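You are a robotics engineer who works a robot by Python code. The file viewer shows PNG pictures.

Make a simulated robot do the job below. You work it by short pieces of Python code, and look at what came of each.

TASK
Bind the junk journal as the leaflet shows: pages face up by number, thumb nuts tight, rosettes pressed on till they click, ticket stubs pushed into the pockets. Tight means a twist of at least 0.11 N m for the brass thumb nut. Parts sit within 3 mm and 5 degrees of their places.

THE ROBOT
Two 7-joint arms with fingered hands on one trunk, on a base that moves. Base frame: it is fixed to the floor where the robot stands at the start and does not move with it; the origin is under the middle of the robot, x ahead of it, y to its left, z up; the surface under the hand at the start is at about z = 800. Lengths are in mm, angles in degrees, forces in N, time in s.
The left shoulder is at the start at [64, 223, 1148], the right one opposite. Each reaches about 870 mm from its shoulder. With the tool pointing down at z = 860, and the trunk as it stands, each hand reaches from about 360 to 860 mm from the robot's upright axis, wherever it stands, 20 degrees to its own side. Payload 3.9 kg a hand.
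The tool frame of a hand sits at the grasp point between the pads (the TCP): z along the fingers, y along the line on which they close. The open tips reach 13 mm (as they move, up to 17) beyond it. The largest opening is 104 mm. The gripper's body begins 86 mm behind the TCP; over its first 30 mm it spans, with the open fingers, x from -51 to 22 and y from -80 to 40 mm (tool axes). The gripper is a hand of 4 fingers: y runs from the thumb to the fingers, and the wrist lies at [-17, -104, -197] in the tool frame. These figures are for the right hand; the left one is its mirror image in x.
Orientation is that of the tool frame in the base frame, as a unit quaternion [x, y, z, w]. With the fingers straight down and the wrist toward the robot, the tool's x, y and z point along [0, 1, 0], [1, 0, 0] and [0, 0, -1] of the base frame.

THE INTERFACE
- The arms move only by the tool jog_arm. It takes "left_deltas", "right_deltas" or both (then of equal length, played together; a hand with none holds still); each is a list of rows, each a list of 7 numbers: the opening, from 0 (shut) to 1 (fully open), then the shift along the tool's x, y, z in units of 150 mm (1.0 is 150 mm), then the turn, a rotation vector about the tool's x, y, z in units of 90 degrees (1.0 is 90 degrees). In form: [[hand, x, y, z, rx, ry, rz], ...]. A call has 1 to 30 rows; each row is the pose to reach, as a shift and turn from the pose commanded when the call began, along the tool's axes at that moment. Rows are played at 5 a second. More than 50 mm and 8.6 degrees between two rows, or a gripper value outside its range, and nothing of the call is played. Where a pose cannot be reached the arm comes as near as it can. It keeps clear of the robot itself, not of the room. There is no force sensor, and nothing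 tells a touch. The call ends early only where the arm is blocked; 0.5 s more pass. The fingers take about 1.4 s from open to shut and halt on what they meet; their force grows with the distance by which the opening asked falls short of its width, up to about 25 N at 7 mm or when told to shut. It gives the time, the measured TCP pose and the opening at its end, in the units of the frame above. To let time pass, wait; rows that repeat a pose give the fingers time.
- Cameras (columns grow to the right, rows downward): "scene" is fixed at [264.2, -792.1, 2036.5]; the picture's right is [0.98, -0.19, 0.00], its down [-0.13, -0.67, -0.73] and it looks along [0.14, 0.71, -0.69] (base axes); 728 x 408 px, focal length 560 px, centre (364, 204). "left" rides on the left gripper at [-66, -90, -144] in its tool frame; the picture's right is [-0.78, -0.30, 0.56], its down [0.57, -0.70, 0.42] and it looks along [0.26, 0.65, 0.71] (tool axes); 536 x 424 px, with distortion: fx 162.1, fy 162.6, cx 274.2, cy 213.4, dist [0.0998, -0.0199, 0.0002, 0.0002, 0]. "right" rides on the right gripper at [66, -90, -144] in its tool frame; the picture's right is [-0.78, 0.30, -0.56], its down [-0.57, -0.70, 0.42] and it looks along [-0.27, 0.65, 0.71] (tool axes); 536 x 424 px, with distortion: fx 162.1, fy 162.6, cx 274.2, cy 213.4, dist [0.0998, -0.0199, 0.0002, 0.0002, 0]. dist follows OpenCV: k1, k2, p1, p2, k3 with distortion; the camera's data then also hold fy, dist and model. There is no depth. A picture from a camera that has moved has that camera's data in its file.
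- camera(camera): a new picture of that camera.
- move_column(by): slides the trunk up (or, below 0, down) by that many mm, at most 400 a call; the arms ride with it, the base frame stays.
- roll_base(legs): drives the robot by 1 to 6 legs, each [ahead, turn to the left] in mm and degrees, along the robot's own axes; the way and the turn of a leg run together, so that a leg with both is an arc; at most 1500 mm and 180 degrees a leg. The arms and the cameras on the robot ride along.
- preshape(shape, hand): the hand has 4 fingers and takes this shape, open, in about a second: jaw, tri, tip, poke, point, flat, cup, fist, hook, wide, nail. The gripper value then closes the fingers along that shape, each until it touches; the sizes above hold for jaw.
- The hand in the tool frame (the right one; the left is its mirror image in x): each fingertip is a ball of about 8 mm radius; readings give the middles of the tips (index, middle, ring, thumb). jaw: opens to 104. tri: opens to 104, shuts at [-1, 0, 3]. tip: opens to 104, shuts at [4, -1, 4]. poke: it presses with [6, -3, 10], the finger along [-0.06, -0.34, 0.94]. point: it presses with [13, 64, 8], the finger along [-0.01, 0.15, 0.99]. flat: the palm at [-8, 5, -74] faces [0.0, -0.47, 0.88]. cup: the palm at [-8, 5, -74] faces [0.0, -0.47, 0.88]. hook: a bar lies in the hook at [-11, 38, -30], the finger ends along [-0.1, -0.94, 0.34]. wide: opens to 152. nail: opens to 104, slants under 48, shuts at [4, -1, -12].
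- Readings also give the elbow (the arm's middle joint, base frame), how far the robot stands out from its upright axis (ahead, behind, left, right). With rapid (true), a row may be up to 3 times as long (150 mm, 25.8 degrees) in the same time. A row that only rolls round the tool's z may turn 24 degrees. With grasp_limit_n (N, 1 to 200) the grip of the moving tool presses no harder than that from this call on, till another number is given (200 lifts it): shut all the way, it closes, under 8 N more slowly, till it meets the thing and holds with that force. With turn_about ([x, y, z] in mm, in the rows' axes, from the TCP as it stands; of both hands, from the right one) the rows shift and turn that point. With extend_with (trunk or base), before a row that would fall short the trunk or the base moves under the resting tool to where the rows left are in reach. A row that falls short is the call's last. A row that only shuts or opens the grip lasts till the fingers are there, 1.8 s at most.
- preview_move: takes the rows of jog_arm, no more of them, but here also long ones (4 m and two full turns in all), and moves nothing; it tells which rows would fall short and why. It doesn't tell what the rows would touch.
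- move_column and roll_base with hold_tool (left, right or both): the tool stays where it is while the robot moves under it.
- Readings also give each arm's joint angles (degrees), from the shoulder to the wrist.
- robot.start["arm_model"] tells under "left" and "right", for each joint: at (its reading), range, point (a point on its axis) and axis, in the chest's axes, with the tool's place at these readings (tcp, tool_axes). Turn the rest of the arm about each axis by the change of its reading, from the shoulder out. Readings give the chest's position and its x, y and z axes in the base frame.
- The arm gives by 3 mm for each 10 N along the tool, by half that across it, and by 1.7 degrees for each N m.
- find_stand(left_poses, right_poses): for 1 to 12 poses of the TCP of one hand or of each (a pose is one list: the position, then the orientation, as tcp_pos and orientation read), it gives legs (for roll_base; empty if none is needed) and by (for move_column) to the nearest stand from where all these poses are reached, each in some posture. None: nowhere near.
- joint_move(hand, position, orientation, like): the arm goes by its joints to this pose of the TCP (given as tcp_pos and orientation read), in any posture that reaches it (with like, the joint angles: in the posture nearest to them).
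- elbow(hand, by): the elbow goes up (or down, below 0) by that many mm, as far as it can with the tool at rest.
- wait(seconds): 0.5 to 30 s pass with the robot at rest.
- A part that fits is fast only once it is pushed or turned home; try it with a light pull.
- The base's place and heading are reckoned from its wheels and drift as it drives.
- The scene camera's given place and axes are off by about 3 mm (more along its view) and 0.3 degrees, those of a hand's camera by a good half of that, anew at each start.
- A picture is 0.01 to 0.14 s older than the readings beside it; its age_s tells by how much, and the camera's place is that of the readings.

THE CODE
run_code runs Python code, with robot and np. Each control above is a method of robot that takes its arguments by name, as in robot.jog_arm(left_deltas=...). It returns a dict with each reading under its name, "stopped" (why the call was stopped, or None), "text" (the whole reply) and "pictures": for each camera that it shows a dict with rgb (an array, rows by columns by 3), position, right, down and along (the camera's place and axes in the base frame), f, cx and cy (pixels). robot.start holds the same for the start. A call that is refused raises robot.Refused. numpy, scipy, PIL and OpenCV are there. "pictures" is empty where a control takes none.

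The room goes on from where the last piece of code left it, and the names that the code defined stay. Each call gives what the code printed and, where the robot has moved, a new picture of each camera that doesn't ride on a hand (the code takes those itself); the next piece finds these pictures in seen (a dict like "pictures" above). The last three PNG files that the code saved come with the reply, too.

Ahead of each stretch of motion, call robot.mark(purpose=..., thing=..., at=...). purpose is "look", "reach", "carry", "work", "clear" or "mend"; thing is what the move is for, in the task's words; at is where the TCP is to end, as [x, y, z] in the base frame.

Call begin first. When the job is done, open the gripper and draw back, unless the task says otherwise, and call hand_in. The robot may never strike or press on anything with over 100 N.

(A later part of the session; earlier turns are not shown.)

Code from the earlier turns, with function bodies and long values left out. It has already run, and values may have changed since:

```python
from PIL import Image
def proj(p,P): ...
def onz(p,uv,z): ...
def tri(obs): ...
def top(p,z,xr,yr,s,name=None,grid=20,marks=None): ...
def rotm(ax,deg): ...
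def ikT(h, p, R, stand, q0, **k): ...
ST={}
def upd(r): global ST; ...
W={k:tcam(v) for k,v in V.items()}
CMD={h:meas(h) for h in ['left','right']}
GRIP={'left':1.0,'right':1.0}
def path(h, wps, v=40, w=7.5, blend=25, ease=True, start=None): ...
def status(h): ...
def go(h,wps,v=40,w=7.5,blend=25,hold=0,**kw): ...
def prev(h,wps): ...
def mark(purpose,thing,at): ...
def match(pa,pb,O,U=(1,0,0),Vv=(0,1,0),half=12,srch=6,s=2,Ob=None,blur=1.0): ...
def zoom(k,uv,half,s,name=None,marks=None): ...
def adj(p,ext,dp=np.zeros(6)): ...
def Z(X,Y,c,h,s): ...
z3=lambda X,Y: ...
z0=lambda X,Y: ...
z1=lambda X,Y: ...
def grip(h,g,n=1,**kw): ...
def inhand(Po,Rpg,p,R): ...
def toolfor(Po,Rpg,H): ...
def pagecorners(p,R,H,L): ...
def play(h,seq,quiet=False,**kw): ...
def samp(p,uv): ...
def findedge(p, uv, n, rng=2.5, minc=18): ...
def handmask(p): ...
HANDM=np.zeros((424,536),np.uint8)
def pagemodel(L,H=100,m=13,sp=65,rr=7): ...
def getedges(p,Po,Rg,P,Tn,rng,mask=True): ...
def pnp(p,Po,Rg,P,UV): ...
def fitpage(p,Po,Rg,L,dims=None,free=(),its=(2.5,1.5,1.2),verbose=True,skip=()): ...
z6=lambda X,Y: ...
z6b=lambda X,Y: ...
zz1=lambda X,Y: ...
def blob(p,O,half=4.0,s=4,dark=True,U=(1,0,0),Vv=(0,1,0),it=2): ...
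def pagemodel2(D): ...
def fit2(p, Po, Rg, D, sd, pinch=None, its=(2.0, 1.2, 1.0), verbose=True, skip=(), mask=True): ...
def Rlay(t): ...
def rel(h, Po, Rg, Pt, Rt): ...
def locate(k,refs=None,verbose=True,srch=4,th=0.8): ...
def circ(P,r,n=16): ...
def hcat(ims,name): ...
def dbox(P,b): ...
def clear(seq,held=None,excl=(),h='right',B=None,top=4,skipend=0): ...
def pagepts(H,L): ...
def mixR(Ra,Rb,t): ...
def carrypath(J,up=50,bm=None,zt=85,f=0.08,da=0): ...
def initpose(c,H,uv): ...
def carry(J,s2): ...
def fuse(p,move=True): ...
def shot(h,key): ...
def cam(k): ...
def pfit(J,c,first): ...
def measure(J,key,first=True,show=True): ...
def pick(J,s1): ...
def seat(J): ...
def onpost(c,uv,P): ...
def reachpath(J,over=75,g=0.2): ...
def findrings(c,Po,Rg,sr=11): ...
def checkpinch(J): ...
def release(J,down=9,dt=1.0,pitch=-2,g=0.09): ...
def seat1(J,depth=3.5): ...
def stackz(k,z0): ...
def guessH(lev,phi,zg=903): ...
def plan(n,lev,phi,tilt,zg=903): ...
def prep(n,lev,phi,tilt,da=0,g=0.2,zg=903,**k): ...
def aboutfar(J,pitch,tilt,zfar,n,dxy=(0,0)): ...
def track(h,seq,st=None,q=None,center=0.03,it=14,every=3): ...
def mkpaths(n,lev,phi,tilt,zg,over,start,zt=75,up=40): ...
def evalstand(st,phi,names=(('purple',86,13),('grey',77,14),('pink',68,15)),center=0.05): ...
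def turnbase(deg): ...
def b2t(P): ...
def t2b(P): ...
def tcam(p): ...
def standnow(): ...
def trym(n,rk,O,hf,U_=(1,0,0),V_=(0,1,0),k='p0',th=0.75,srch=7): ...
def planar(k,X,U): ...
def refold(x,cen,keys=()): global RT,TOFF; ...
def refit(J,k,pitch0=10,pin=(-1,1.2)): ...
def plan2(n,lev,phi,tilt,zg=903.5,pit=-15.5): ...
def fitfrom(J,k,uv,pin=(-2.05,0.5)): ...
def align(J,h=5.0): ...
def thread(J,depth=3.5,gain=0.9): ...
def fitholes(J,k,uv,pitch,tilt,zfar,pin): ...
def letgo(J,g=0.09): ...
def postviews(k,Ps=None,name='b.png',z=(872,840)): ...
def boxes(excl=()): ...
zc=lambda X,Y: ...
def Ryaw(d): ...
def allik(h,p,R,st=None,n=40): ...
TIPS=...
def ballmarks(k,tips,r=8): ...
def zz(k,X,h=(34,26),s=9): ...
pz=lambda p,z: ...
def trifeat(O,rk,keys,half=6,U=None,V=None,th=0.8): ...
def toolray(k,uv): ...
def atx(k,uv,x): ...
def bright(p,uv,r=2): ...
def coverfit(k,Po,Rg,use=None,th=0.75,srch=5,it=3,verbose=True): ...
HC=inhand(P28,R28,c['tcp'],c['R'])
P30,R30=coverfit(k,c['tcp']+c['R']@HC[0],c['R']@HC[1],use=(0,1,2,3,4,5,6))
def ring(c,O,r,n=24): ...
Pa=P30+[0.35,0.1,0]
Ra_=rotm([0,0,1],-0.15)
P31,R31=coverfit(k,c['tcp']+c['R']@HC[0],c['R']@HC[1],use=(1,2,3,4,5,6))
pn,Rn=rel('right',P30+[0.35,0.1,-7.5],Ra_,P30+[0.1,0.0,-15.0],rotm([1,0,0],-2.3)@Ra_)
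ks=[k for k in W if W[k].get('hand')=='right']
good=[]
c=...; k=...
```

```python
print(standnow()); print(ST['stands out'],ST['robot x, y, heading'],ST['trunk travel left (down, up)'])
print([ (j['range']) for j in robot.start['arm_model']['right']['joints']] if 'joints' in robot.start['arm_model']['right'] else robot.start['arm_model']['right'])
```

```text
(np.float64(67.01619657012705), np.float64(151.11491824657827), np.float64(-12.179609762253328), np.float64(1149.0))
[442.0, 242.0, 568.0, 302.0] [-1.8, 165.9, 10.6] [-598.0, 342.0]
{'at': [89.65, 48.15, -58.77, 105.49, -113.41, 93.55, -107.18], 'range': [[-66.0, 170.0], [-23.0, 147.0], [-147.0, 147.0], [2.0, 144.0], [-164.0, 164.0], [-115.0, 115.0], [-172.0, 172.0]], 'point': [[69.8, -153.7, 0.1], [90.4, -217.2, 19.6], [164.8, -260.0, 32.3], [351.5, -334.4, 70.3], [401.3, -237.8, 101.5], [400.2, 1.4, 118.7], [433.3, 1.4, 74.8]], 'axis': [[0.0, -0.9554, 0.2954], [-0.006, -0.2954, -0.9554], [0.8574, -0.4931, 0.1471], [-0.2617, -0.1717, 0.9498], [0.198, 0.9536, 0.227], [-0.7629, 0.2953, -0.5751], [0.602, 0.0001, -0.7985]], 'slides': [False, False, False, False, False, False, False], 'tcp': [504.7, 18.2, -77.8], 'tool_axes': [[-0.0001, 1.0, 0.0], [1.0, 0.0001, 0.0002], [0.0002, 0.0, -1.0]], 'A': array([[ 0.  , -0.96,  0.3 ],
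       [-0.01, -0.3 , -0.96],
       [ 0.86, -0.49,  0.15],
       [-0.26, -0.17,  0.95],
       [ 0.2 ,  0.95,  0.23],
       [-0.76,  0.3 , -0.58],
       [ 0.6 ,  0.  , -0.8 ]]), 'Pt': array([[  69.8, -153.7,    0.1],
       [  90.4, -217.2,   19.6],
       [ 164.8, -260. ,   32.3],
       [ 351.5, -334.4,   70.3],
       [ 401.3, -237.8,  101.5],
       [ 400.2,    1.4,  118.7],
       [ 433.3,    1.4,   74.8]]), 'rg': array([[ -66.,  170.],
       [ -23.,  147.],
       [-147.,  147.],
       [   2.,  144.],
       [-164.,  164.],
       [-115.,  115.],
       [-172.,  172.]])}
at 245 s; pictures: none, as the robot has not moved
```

```python
st0=standnow(); qnow=np.array(ST['right_joint angles'])
def sweep(st,P,q,y0,y1,step=10,center=0.05,verbose=False):
    out=[]
    for y in np.arange(y0,y1+np.sign(y1-y0)*0.1,np.sign(y1-y0)*step):
        qn,e,mg,pts=ikT('right',P,Ryaw(y),st,q,it=30,center=center)
        if e>1: break
        if verbose: print(y,round(mg),qn.round(),pts[3].round(),np.abs(qn-q).max().round())
        q=qn; out.append(y)
    return (out[-1] if out else None),q
def line(st,q,a,b,n=12,center=0.05):
    we=0;wm=1e9
    for t in np.linspace(0,1,n):
        q,e,mg,pts=ikT('right',np.array(a[0])*(1-t)+np.array(b[0])*t,Ryaw(a[1]*(1-t)+b[1]*t),st,q,it=30,center=center); we=max(we,e); wm=min(wm,mg)
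    return q,round(we),round(wm)
for hd in (-12,5,12,20,28):
    st=(st0[0],st0[1],hd,1145); q=qnow
    for t in np.linspace(0,1,6): q,e,mg,_=ikT('right',*CMD['right'],(st0[0],st0[1],st0[2]*(1-t)+hd*t,1145),q,it=30,center=0.05)
    qs,e1,m1=line(st,q,([437,231,900],-90),([723.5,434.5,815],25))
    qp,e2,m2=line(st,qs,([723.5,434.5,815],25),([440,272,855],-90))
    print(hd,'strip',e1,m1,qs.round(),'place',e2,m2,qp.round())
    for P in ([473.5,272,860],[407.5,272,860]):
        print('   range',sweep(st,P,qp,-90,120)[0],sweep(st,P,qp,-90,-330)[0],end='')
    print('  washer2',[line(st,qp,([440,272,880],-90),([444.5,-47.5,812],y))[1:] for y in (-135,-90,-45,0)])
```

```text
-12 strip 241 0 [  90.  -23.   11.    2. -164.   40. -165.] place 249 0 [108. -16. -98.  55. -77. 103. -16.]
   range 60.0 -330.0   range 70.0 -330.0  washer2 [(0, 9), (0, 9), (0, 9), (0, 9)]
5 strip 179 0 [  86.  -23.  -83.    2.  -90.   40. -170.] place 179 0 [ 107.    5. -105.   74.  -68.   97.   -4.]
   range 70.0 -330.0   range 120.0 -330.0  washer2 [(0, 18), (0, 18), (0, 7), (26, 0)]
12 strip 0 20 [  86.    0.  -92.   22.  -97.   43. -145.] place 0 19 [ 105.   13. -107.   81.  -68.   95.    0.]
   range 70.0 -330.0   range 120.0 -330.0  washer2 [(0, 19), (0, 18), (0, 2), (92, 0)]
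20 strip 0 23 [  87.   19.  -98.   43. -102.   43. -130.] place 0 20 [ 103.   24. -108.   89.  -68.   94.    5.]
   range 80.0 -270.0   range 120.0 -260.0  washer2 [(0, 20), (0, 12), (44, 0), (182, 0)]
28 strip 0 23 [  87.   33. -100.   57. -107.   44. -120.] place 0 20 [ 100.   34. -109.   96.  -70.   93.   10.]
   range 80.0 -270.0   range 120.0 -260.0  washer2 [(0, 19), (0, 6), (126, 0), (305, 0)]
at 245 s; pictures: none, as the robot has not moved
```

```python
s=shot('scene','s32')
hcat([Image.fromarray(W[k]['rgb'].astype(np.uint8)).crop((130,200,400,408)).resize((810,624),Image.LANCZOS) for k in ('s1','s32')],'a.png')
hcat([top(W[k],z,(-200,500),(-300,600),0.9,None,100) for k,z in (('s1',250),('s32',250))],'b.png')
hcat([top(cam(k),z,(-100,500),(-300,600),0.9,None,100) for k,z in (('pink5',250),('red5',250))],'c.png')
```

```text
at 245 s; pictures: a.png, b.png, c.png
```

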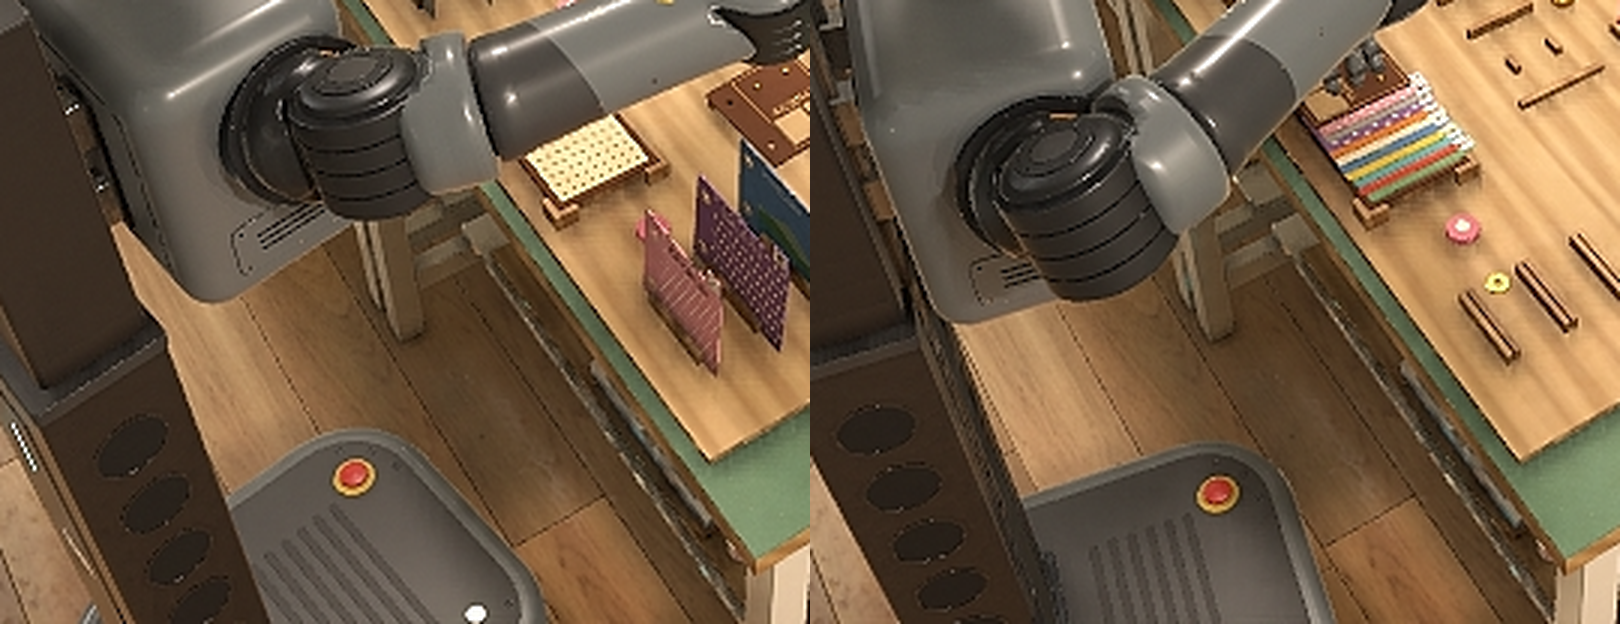

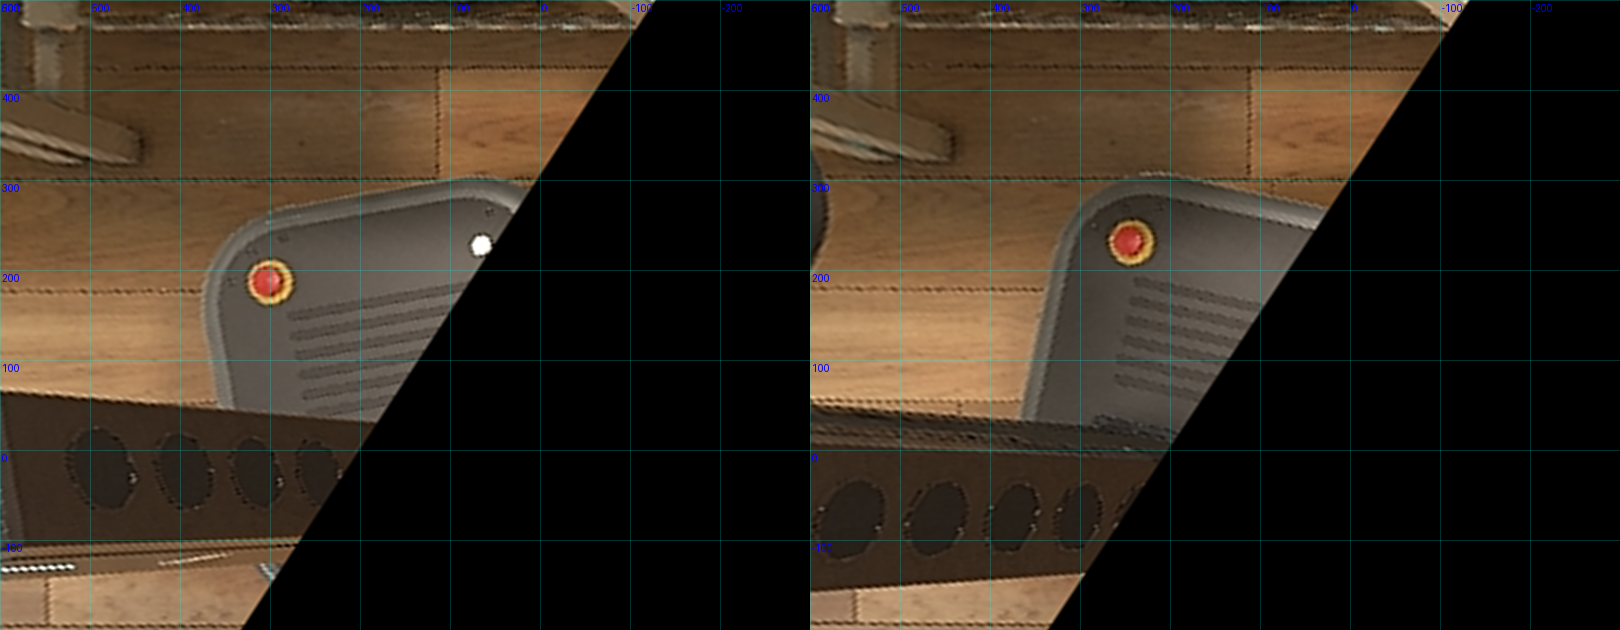

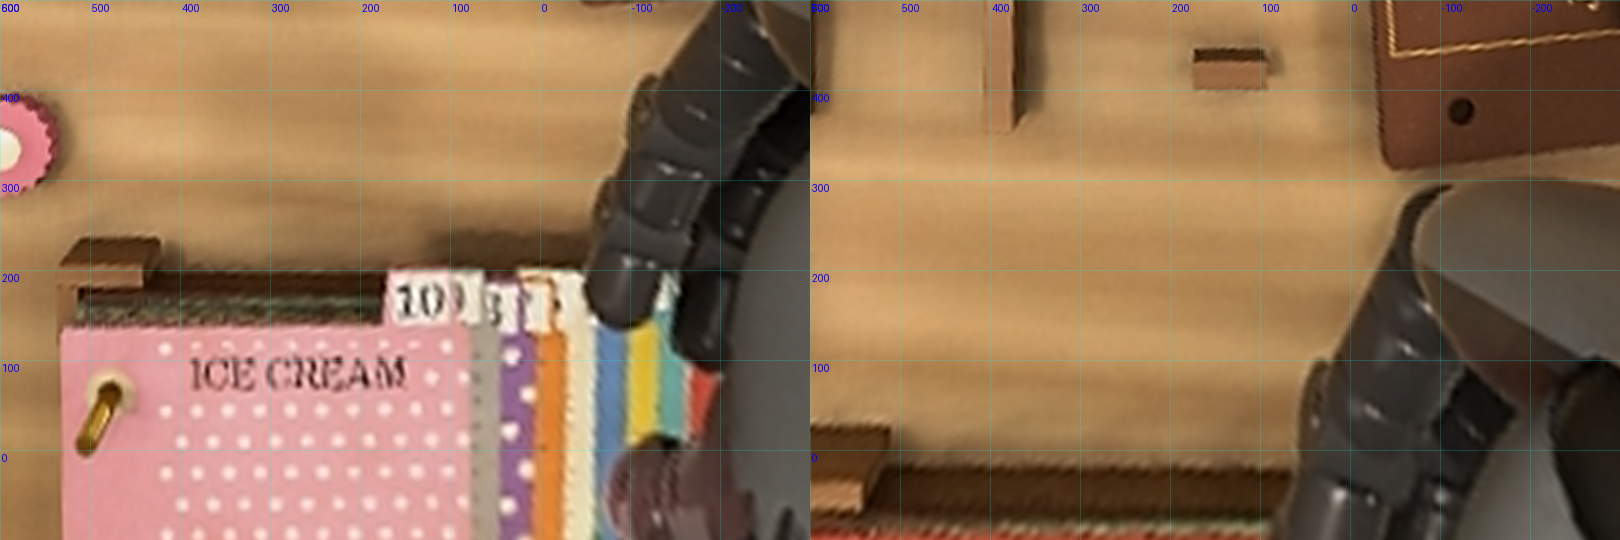

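```python
SC=np.array([723.5,434.5,814.5])
mark('reach','black strip',[723.5,434.5,850])
turnbase(26)
r=upd(robot.preshape(shape='nail',hand='right')); GRIP['right']=1.0; print(r['text'][:600]); status('right')
k='st0'; shot('right',k); Image.fromarray(W[k]['rgb'].astype(np.uint8)).resize((1072,848),Image.LANCZOS).save('a.png')
```

```text
[  67.   151.1  -12.2 1149. ] [  64.7  151.6   13.3 1147.4] [2.3, 166.1, 36.1]
left carried cmd [ 299.66  731.55 1151.9 ] meas [ 301.16  732.3  1150.4 ] 0.08425164252377863
right carried cmd [364.89 382.48 898.7 ] meas [365.54 384.81 899.2 ] 0.2229227107554967
clock: 248.4
left_tcp_pos: [-4.9, 791.2, 1150.4]
left_orientation: [0.453, 0.891, -0.001, 0.0]
left_finger_gap: 103.7
left_shape: jaw
left_fingertips: [[-11.9, 58.6, 3.0], [10.8, 59.8, 4.3], [35.3, 60.5, 0.6], [0.2, -60.1, 0.6]]
left_joint angles: [-16.0, 70.0, 63.8, 121.6, 88.0, -103.8, 11.3]
left_elbow: [-266.2, 591.4, 1076.7]
right_tcp_pos: [189.4, 496.0, 899.1]
right_orientation: [0.906, 0.423, 0.024, 0.027]
right_finger_gap: 91.7
right_shape: nail
right_fingertips: [[12.7, 58.4, 3.3], [-10.6, -2.5, -40.6], [-29.9, -6.6, -48.4], [-0.2, -59.3, 0.5]]
right_joint angles: [103.3, -6.9, -88.2, 
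right tcp [365.81 384.69 899.1 ] meas-cmd [-0.07  1.37  0.65] rot [ 0.2   0.07 -0.05] gap 91.7 q [103.  -7. -88.  66. -88. 114. -13.] chest z 1147.4 t 248.4
at 248 s; pictures: scene, a.png
```

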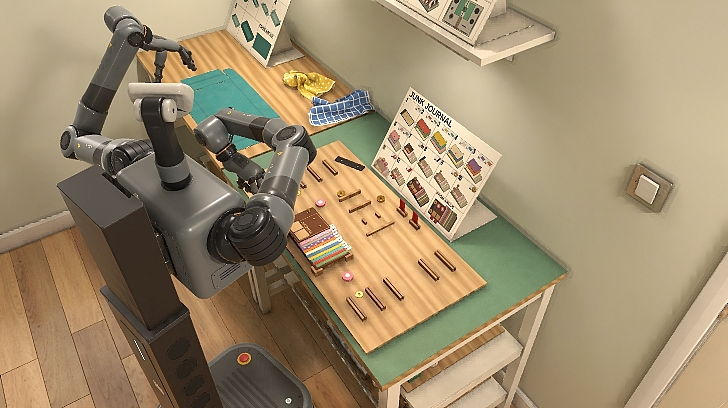

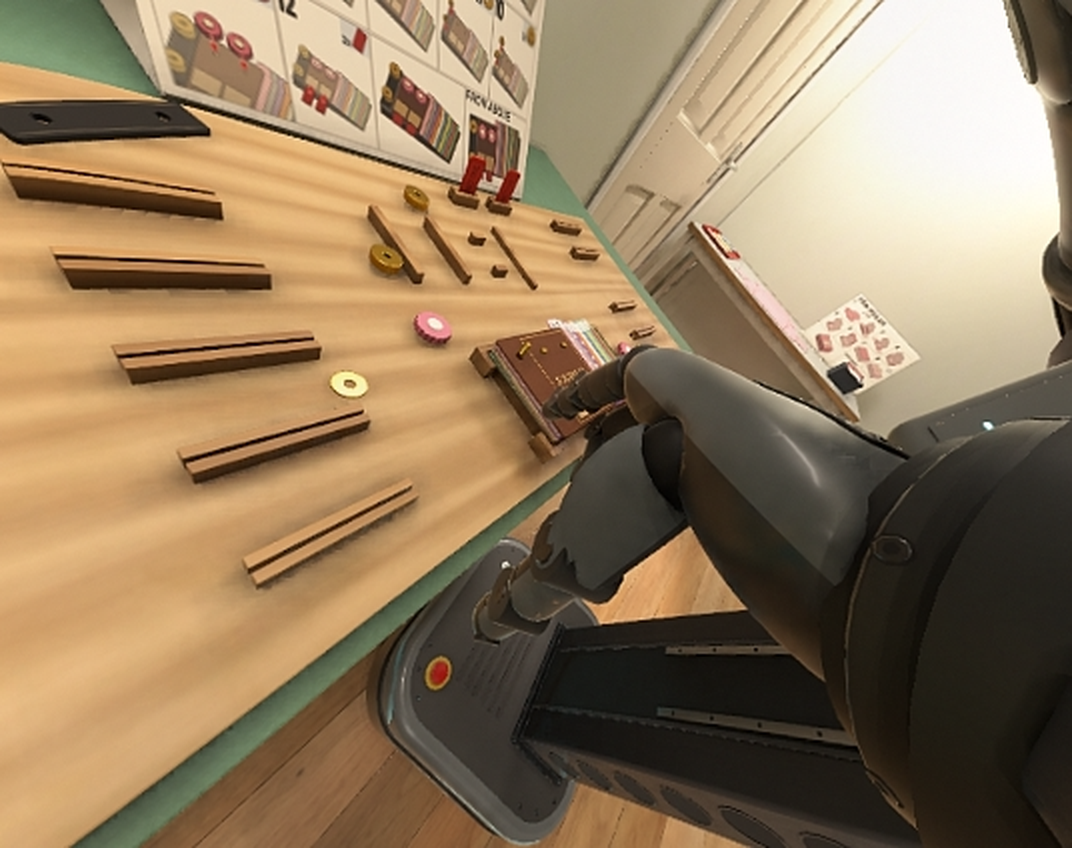

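```python
def reg(k,refs,srch=8,th=0.7):
    c=cam(k); X=[];U=[]
    for n,rk,O,hf in refs:
        m=match(cam(rk),c,O,half=hf,srch=srch,s=2,blur=0.8)
        if m and m[1]>th: X.append(O);U.append(m[0]); print(n,round(float(m[1]),2),np.round(onz(c,m[0],O[2])-O,1)[:2],end=' | ')
    return X,U
# refresh some landmark heights from several registered views
for n,O,hf in (('wash',[501,398,813.5],14),('rosL',[537,313.1,823.4],9),('nut1',[613,311.5,822.6],9),('nut2',[705.6,223.3,822.9],9)):
    obs=[(cam('pink5'),proj(cam('pink5'),np.array(O,float)))]
    for kk in ('red3','red5','tap1','cv21','cv0','cv29','cv32','grey5','p0','pink1'):
        m=match(cam('pink5'),cam(kk),O,half=hf,srch=5,s=2,blur=0.8)
        if m and m[1]>0.6: obs.append((cam(kk),m[0]))
    print(n,len(obs),tri(obs))
R5=[('ros','pink5',[537,313.1,823.4],10),('wash','pink5',[501,398,813.5],14),('nut1','cv21',[613,311.5,822.6],9),('nut2','cv21',[705.6,223.3,822.9],9),('rail','cv21',[594,233,821.5],7),('rail2','cv21',[594,294,821.5],7),('rail2b','cv21',[670,294,821.5],7),('sh1','cv21',[709.5,464.5,814.5],8),('sh2','cv21',[737.5,404.5,814.5],8),('jig','cv29',[499,290,828],8),('gold','cv32',[491,255,847],6)]
X,U=reg('st0',R5)
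```

```text
wash 1 (array([ 610.49,  211.56, 1037.72]), [array([0., 0.])])
rosL 9 (array([537.56, 312.8 , 823.95]), [array([ 0. , -0.3]), array([-0.2, -0.3]), array([-0.2, -0. ]), array([ 0.2, -0.4]), array([ 1.6, -0.3]), array([-1.1,  0.4]), array([ 0.1, -0.2]), array([-0. , -0.3]), array([-0.3,  0.2])])
nut1 7 (array([613.  , 311.73, 821.92]), [array([0.1, 0. ]), array([-0. ,  0.1]), array([-0.2,  0.2]), array([ 0.2, -0.9]), array([0.1, 0.2]), array([-0.2,  0.1]), array([-0.3,  0.7])])
nut2 1 (array([1050.84,  318.58,  -81.09]), [array([0., 0.])])
ros 0.95 [ 2.4 -5.7] | nut1 0.86 [ 2.7 -5.9] | nut2 0.76 [ 2.9 -7.4] | jig 0.89 [ 1.2 -6. ] | gold 0.89 [ 1.2 -3.3] |
at 248 s; pictures: none, as the robot has not moved
```

```python
x,cen=planar('st0',X,U); refold(x,cen,['st0'])
R5=[('ros','pink5',[537.3,313,823.6],10),('nut1','cv21',[613,311.7,822.2],9),('nut2','cv21',[705.6,223.3,822.9],9),('rail','cv21',[594,233,821.5],7),('rail2','cv21',[594,294,821.5],7),('rail2b','cv21',[670,294,821.5],7),('sh1','cv21',[709.5,464.5,814.5],8),('sh2','cv21',[737.5,404.5,814.5],8),('jig','cv29',[499,290,828],8),('rk3','cream1',[532,410,821.5],8),('rk2','cream1',[472,410,821.5],8),('rk3b','cream1',[532,488,821.5],8)]
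X,U=reg('st0',R5,srch=5)
x,cen=planar('st0',X,U); refold(x,cen,['st0']); print(standnow()); status('right')
hcat([top(cam(k),813,(470,540),(370,430),8) for k in ('st0','pink5','cream1')],'a.png')
```

```text
planar [-0.25  0.74  0.45 -0.02  0.05 -0.34  0.03  0.05 -0.01] dp [-3.03  3.24 -0.34  0.03  0.05  0.45] 0.22626350426240266
ros 0.95 [ 0.7 -0.9] | nut1 0.87 [ 1.5 -1.4] | nut2 0.76 [ 2.1 -1.5] | sh2 0.85 [ 1.3 -1.9] | jig 0.9 [ 0. -2.] | 
planar [-0.49  0.29  0.11 -0.03  0.02  0.01  0.01  0.01 -0.01] dp [-1.19  0.9   0.01  0.01  0.01  0.1 ] 0.2698615763673445
(np.float64(62.91275632221749), np.float64(152.9153762185554), np.float64(13.84374474941206), np.float64(1147.4))
right tcp [362.78 388.67 899.1 ] meas-cmd [-0.08  1.37  0.65] rot [ 0.2   0.07 -0.05] gap 91.7 q [103.  -7. -88.  66. -88. 114. -13.] chest z 1147.4 t 248.4
at 248 s; pictures: a.png
```

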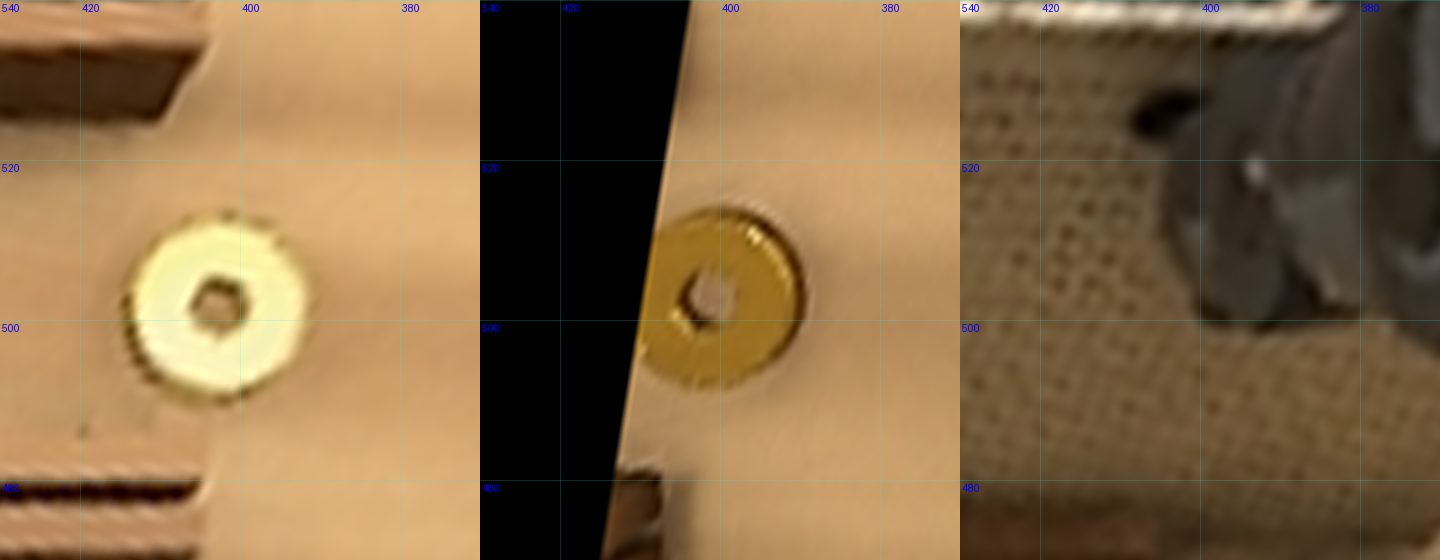

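```python
Rs=Ryaw(25); g=0.335
ph=np.array([723.5,434.5,845])-Rs@np.array([4,0,0])
seq=path('right',[(np.array([600,420,895.]),Ryaw(-5),0.45),(ph+[-5,0,18],Rs,g),(ph,Rs,g)],v=36,w=7.5,blend=20)
r=prev('right',seq)
assert 'every row' in r['text']
mark('reach','black strip',[ph[0],ph[1],812])
play('right',seq)
k='st1'; TIPS[k]=ST['right_fingertips']; print(TIPS[k]); shot('right',k); c=cam(k)
Image.fromarray(W[k]['rgb'].astype(np.uint8)).resize((1072,848),Image.LANCZOS).save('a.png')
top(c,814.5,(670,780),(370,500),6,'c.png')
zoom(k,(250,255),(60,55),8,'b.png',marks=ballmarks(k,[TIPS[k][0],TIPS[k][3]]))
```

```text
every row is in reach
right fingertips at the last pose, as now bent (base frame): [[539.0, 724.0, 843.0], [514.0, 663.0, 892.0], [526.0, 648.0, 899.0], [467.0, 628.0, 845.0]]
right tcp [726.68 430.53 847.3 ] meas-cmd [ 1.49 -0.34  2.3 ] rot [-0.08  0.08 -0.22] gap 34.7 q [  89.    9.  -93.   32.  -98.   45. -140.] chest z 1149.2 t 252.0
[[9.7, 22.6, -11.7], [-11.6, -3.0, -46.4], [-29.4, -6.0, -54.2], [0.2, -25.9, -12.7]]
at 252 s; pictures: scene, a.png, c.png, b.png
```

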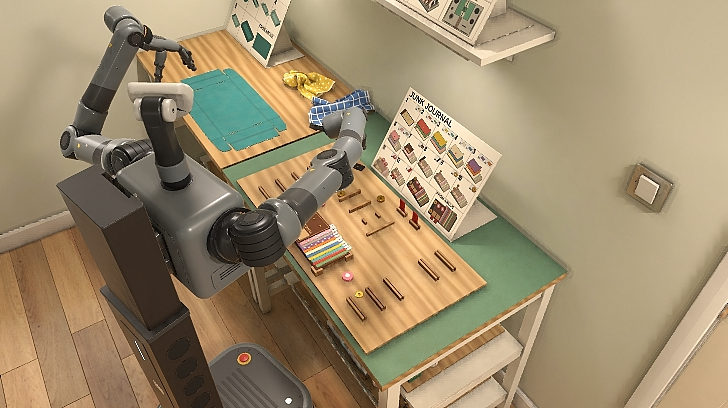

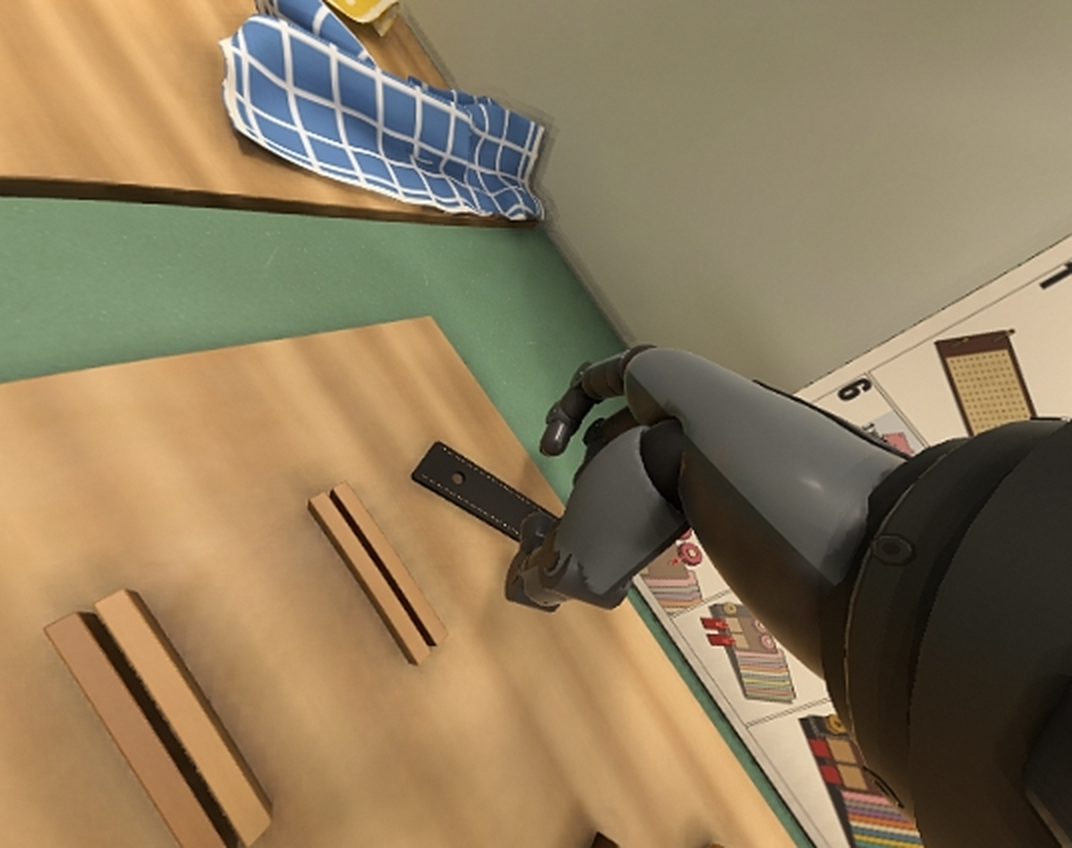

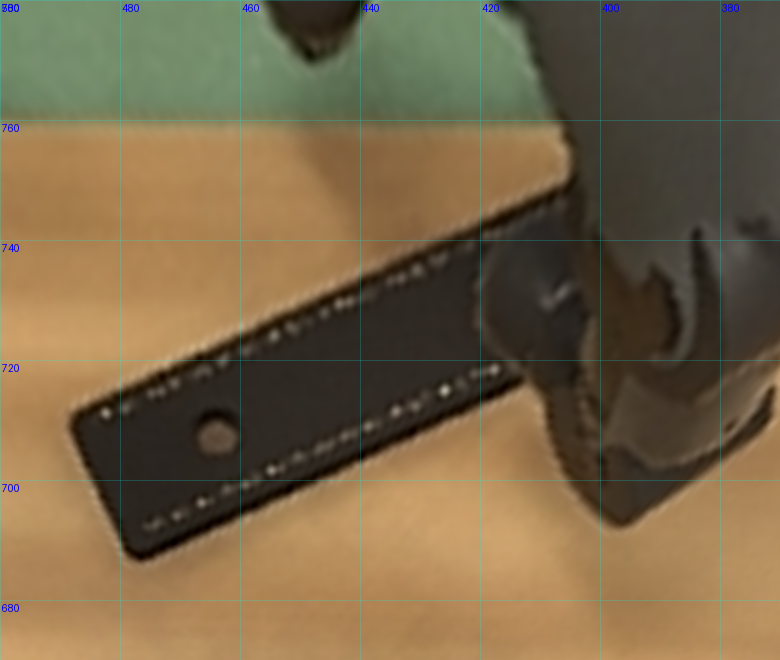

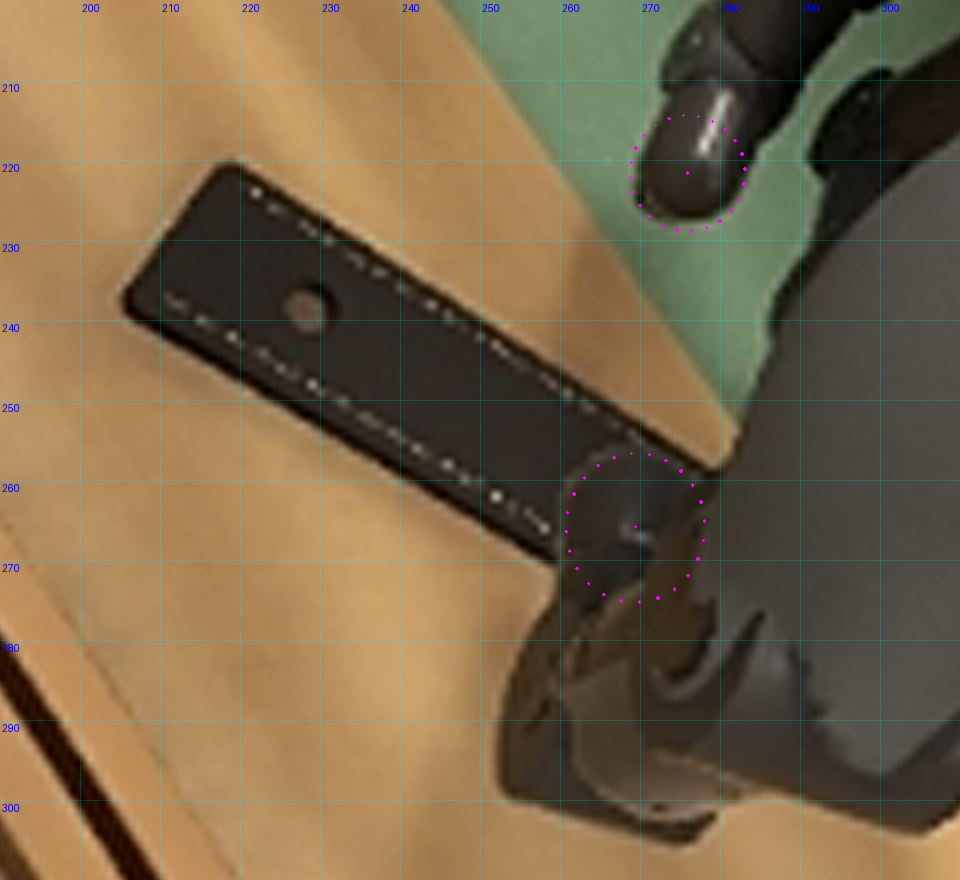

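```python
SC=np.array([722.2,434.1,814.5]); c=cam('st1')
err=c['tcp']-CMD['right'][0]; print(err)
mid_t=np.array([4.8,-1.6,0])
pd=pz(SC-Rs@mid_t-err*[0.8,0.8,0],806.5)
go('right',[(pd+[0,0,14],Rs,g),(pd,Rs,g)],v=9,blend=5,hold=1)
k='st2'; TIPS[k]=ST['right_fingertips']; print(TIPS[k]); shot('right',k)
SR=[('h','st1',[708.3,464,814.5],7),('c1','st1',[710,486,814.5],6),('c2','st1',[690,477,814.5],6),('rk','st1',[652,489,821.5],9),('rk2','st1',[652,408,821.5],9),('rk3','st1',[592,489,821.5],9)]
c=locate(k,SR,th=0.7); print(c['tcp'],c['tcp']-CMD['right'][0])
top(c,814.5,(670,780),(390,500),6,'c.png')
zoom(k,(260,250),(50,50),9,'b.png',marks=ballmarks(k,[TIPS[k][0],TIPS[k][3]]))
```

```text
[ 0.87 -0.86  1.9 ]
right tcp [725.42 431.16 807.1 ] meas-cmd [0.44 0.05 0.6 ] rot [-0.09  0.24 -0.22] gap 34.7 q [  85.    4.  -94.   25.  -98.   42. -143.] chest z 1149.1 t 253.5
[[9.1, 23.5, -11.7], [-11.6, -3.0, -46.4], [-29.4, -6.0, -54.2], [1.1, -26.2, -13.4]]
locate [ 0.26  0.29  0.95  0.01 -0.04 -0.07] {'h': (0.26, -0.11), 'c1': (0.01, 0.1), 'c2': (0.27, -0.32), 'rk': (-0.07, 0.49), 'rk2': (-0.1, -0.01)}
[725.82 431.23 807.45] [0.84 0.12 0.95]
at 254 s; pictures: scene, c.png, b.png
```

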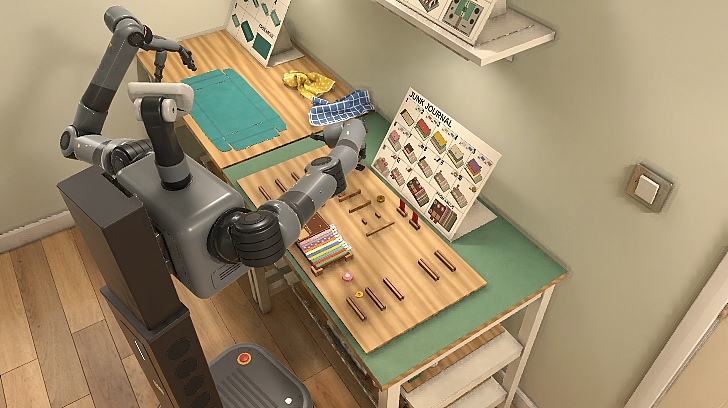

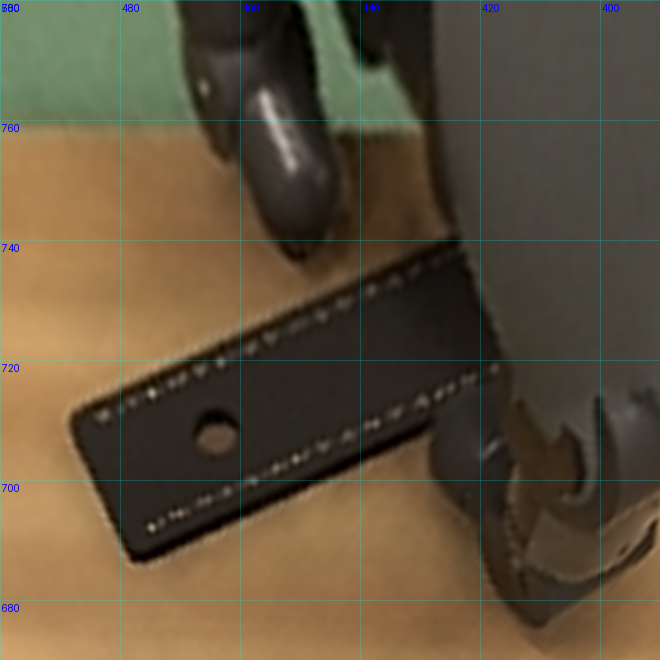

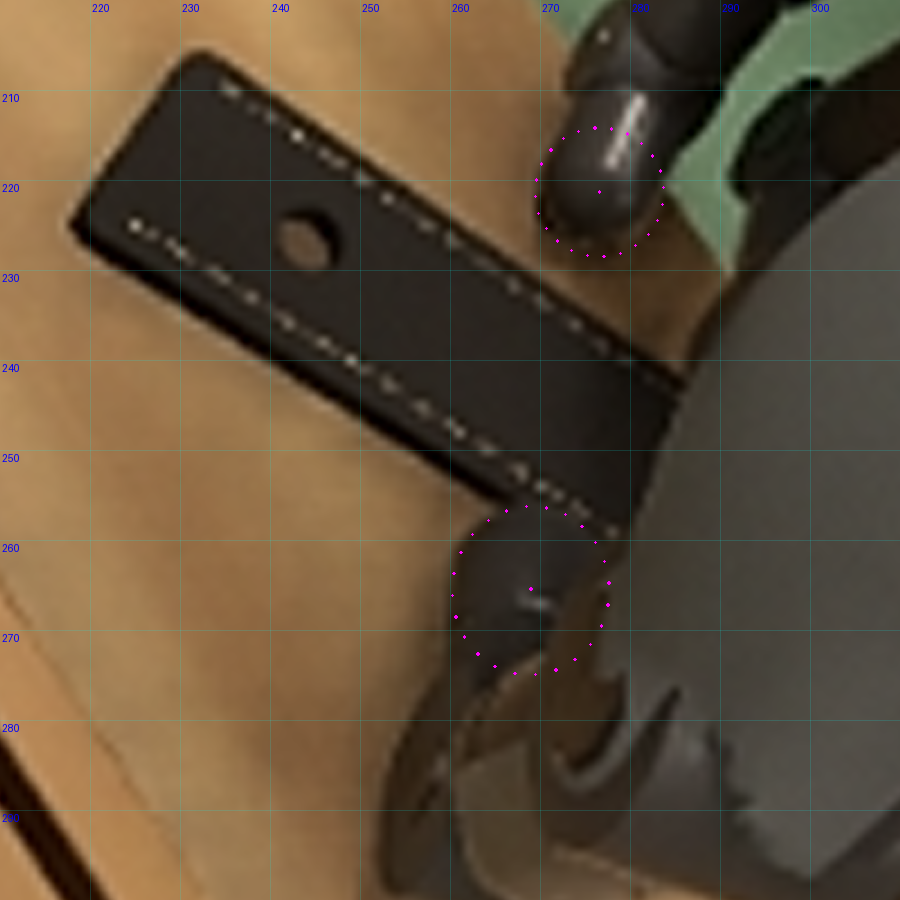

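```python
Rs2=Rs@rotm([1,0,0],-0.7); pd2=pd+[0,0,-2.0]
play('right',[(pd2,Rs2,g),(pd2,Rs2,g)],grasp_limit_n=5)
k='st3'; TIPS[k]=ST['right_fingertips']; print(TIPS[k]); shot('right',k); c=locate(k,SR,th=0.7); print(c['tcp'],c['tcp']-CMD['right'][0])
play('right',[(pd2,Rs2,0.0)])
k='st4'; TIPS[k]=ST['right_fingertips']; print(TIPS[k]); shot('right',k); c=locate(k,SR[3:],th=0.7); print(c['tcp'],c['tcp']-CMD['right'][0])
hcat([zoom(kk,(260,250),(50,50),7,None) for kk in ('st3','st4')],'b.png')
```

```text
right tcp [725.76 431.99 806.3 ] meas-cmd [0.78 0.88 1.8 ] rot [ 0.13 -0.08 -0.22] gap 35.2 q [  85.    5.  -95.   27.  -99.   41. -141.] chest z 1149.2 t 254.1
[[9.1, 23.5, -11.7], [-11.6, -3.0, -46.4], [-29.4, -6.0, -54.2], [1.1, -26.2, -13.4]]
locate [ 0.69  0.15  0.15  0.01 -0.04 -0.14] {'h': (0.25, -0.1), 'c1': (-0.06, 0.16), 'c2': (0.27, -0.25), 'rk': (-0.0, 0.83), 'rk2': (-0.17, 0.0)}
[725.44 431.36 806.75] [0.46 0.25 2.25]
right tcp [725.73 432.44 807.5 ] meas-cmd [0.74 1.32 3.  ] rot [ 0.29 -0.24 -0.37] gap 17.8 q [  85.    5.  -95.   27.  -99.   41. -140.] chest z 1149.2 t 255.4
[[8.9, 15.0, -9.9], [-11.6, -3.0, -46.4], [-29.4, -6.0, -54.2], [0.5, -21.3, -12.1]]
locate [ 0.45 -0.48 -0.65 -0.01 -0.    0.03] {'rk': (0.0, 0.04), 'rk2': (0.0, -0.02)}
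[725.9  431.67 807.59] [0.92 0.55 3.09]
at 255 s; pictures: scene, b.png
```

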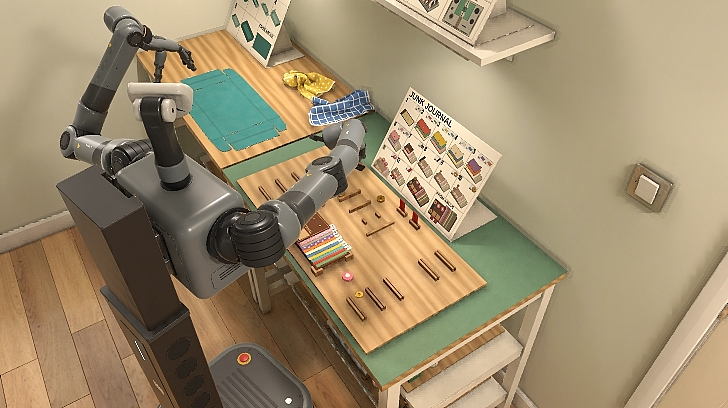

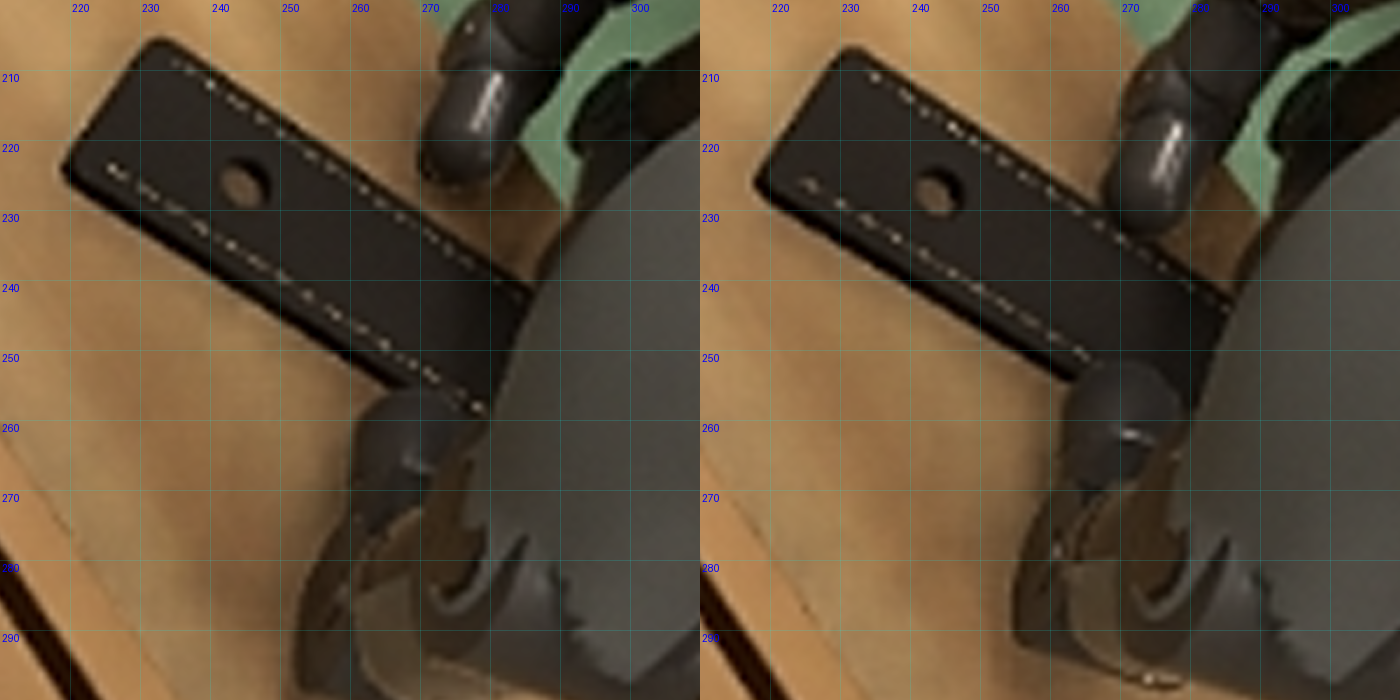

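```python
mark('carry','black strip',[436,272,845])
play('right',[(pd2+[0,0,dz],Rs2,0.0) for dz in (5,13,21,27)])
k='st5'; TIPS[k]=ST['right_fingertips']; print(TIPS[k]); shot('right',k)
hcat([zoom(kk,(260,250),(50,50),7,None) for kk in ('st4','st5')],'b.png')
```

```text
right tcp [724.7  431.78 832.8 ] meas-cmd [-0.28  0.66  1.3 ] rot [ 0.05 -0.01 -0.37] gap 13.7 q [  88.    8.  -94.   32.  -99.   43. -139.] chest z 1149.1 t 256.7
[[7.7, 13.3, -10.4], [-11.3, -3.0, -51.5], [-29.3, -6.9, -59.1], [-1.5, -21.2, -11.5]]
at 257 s; pictures: scene, b.png
```

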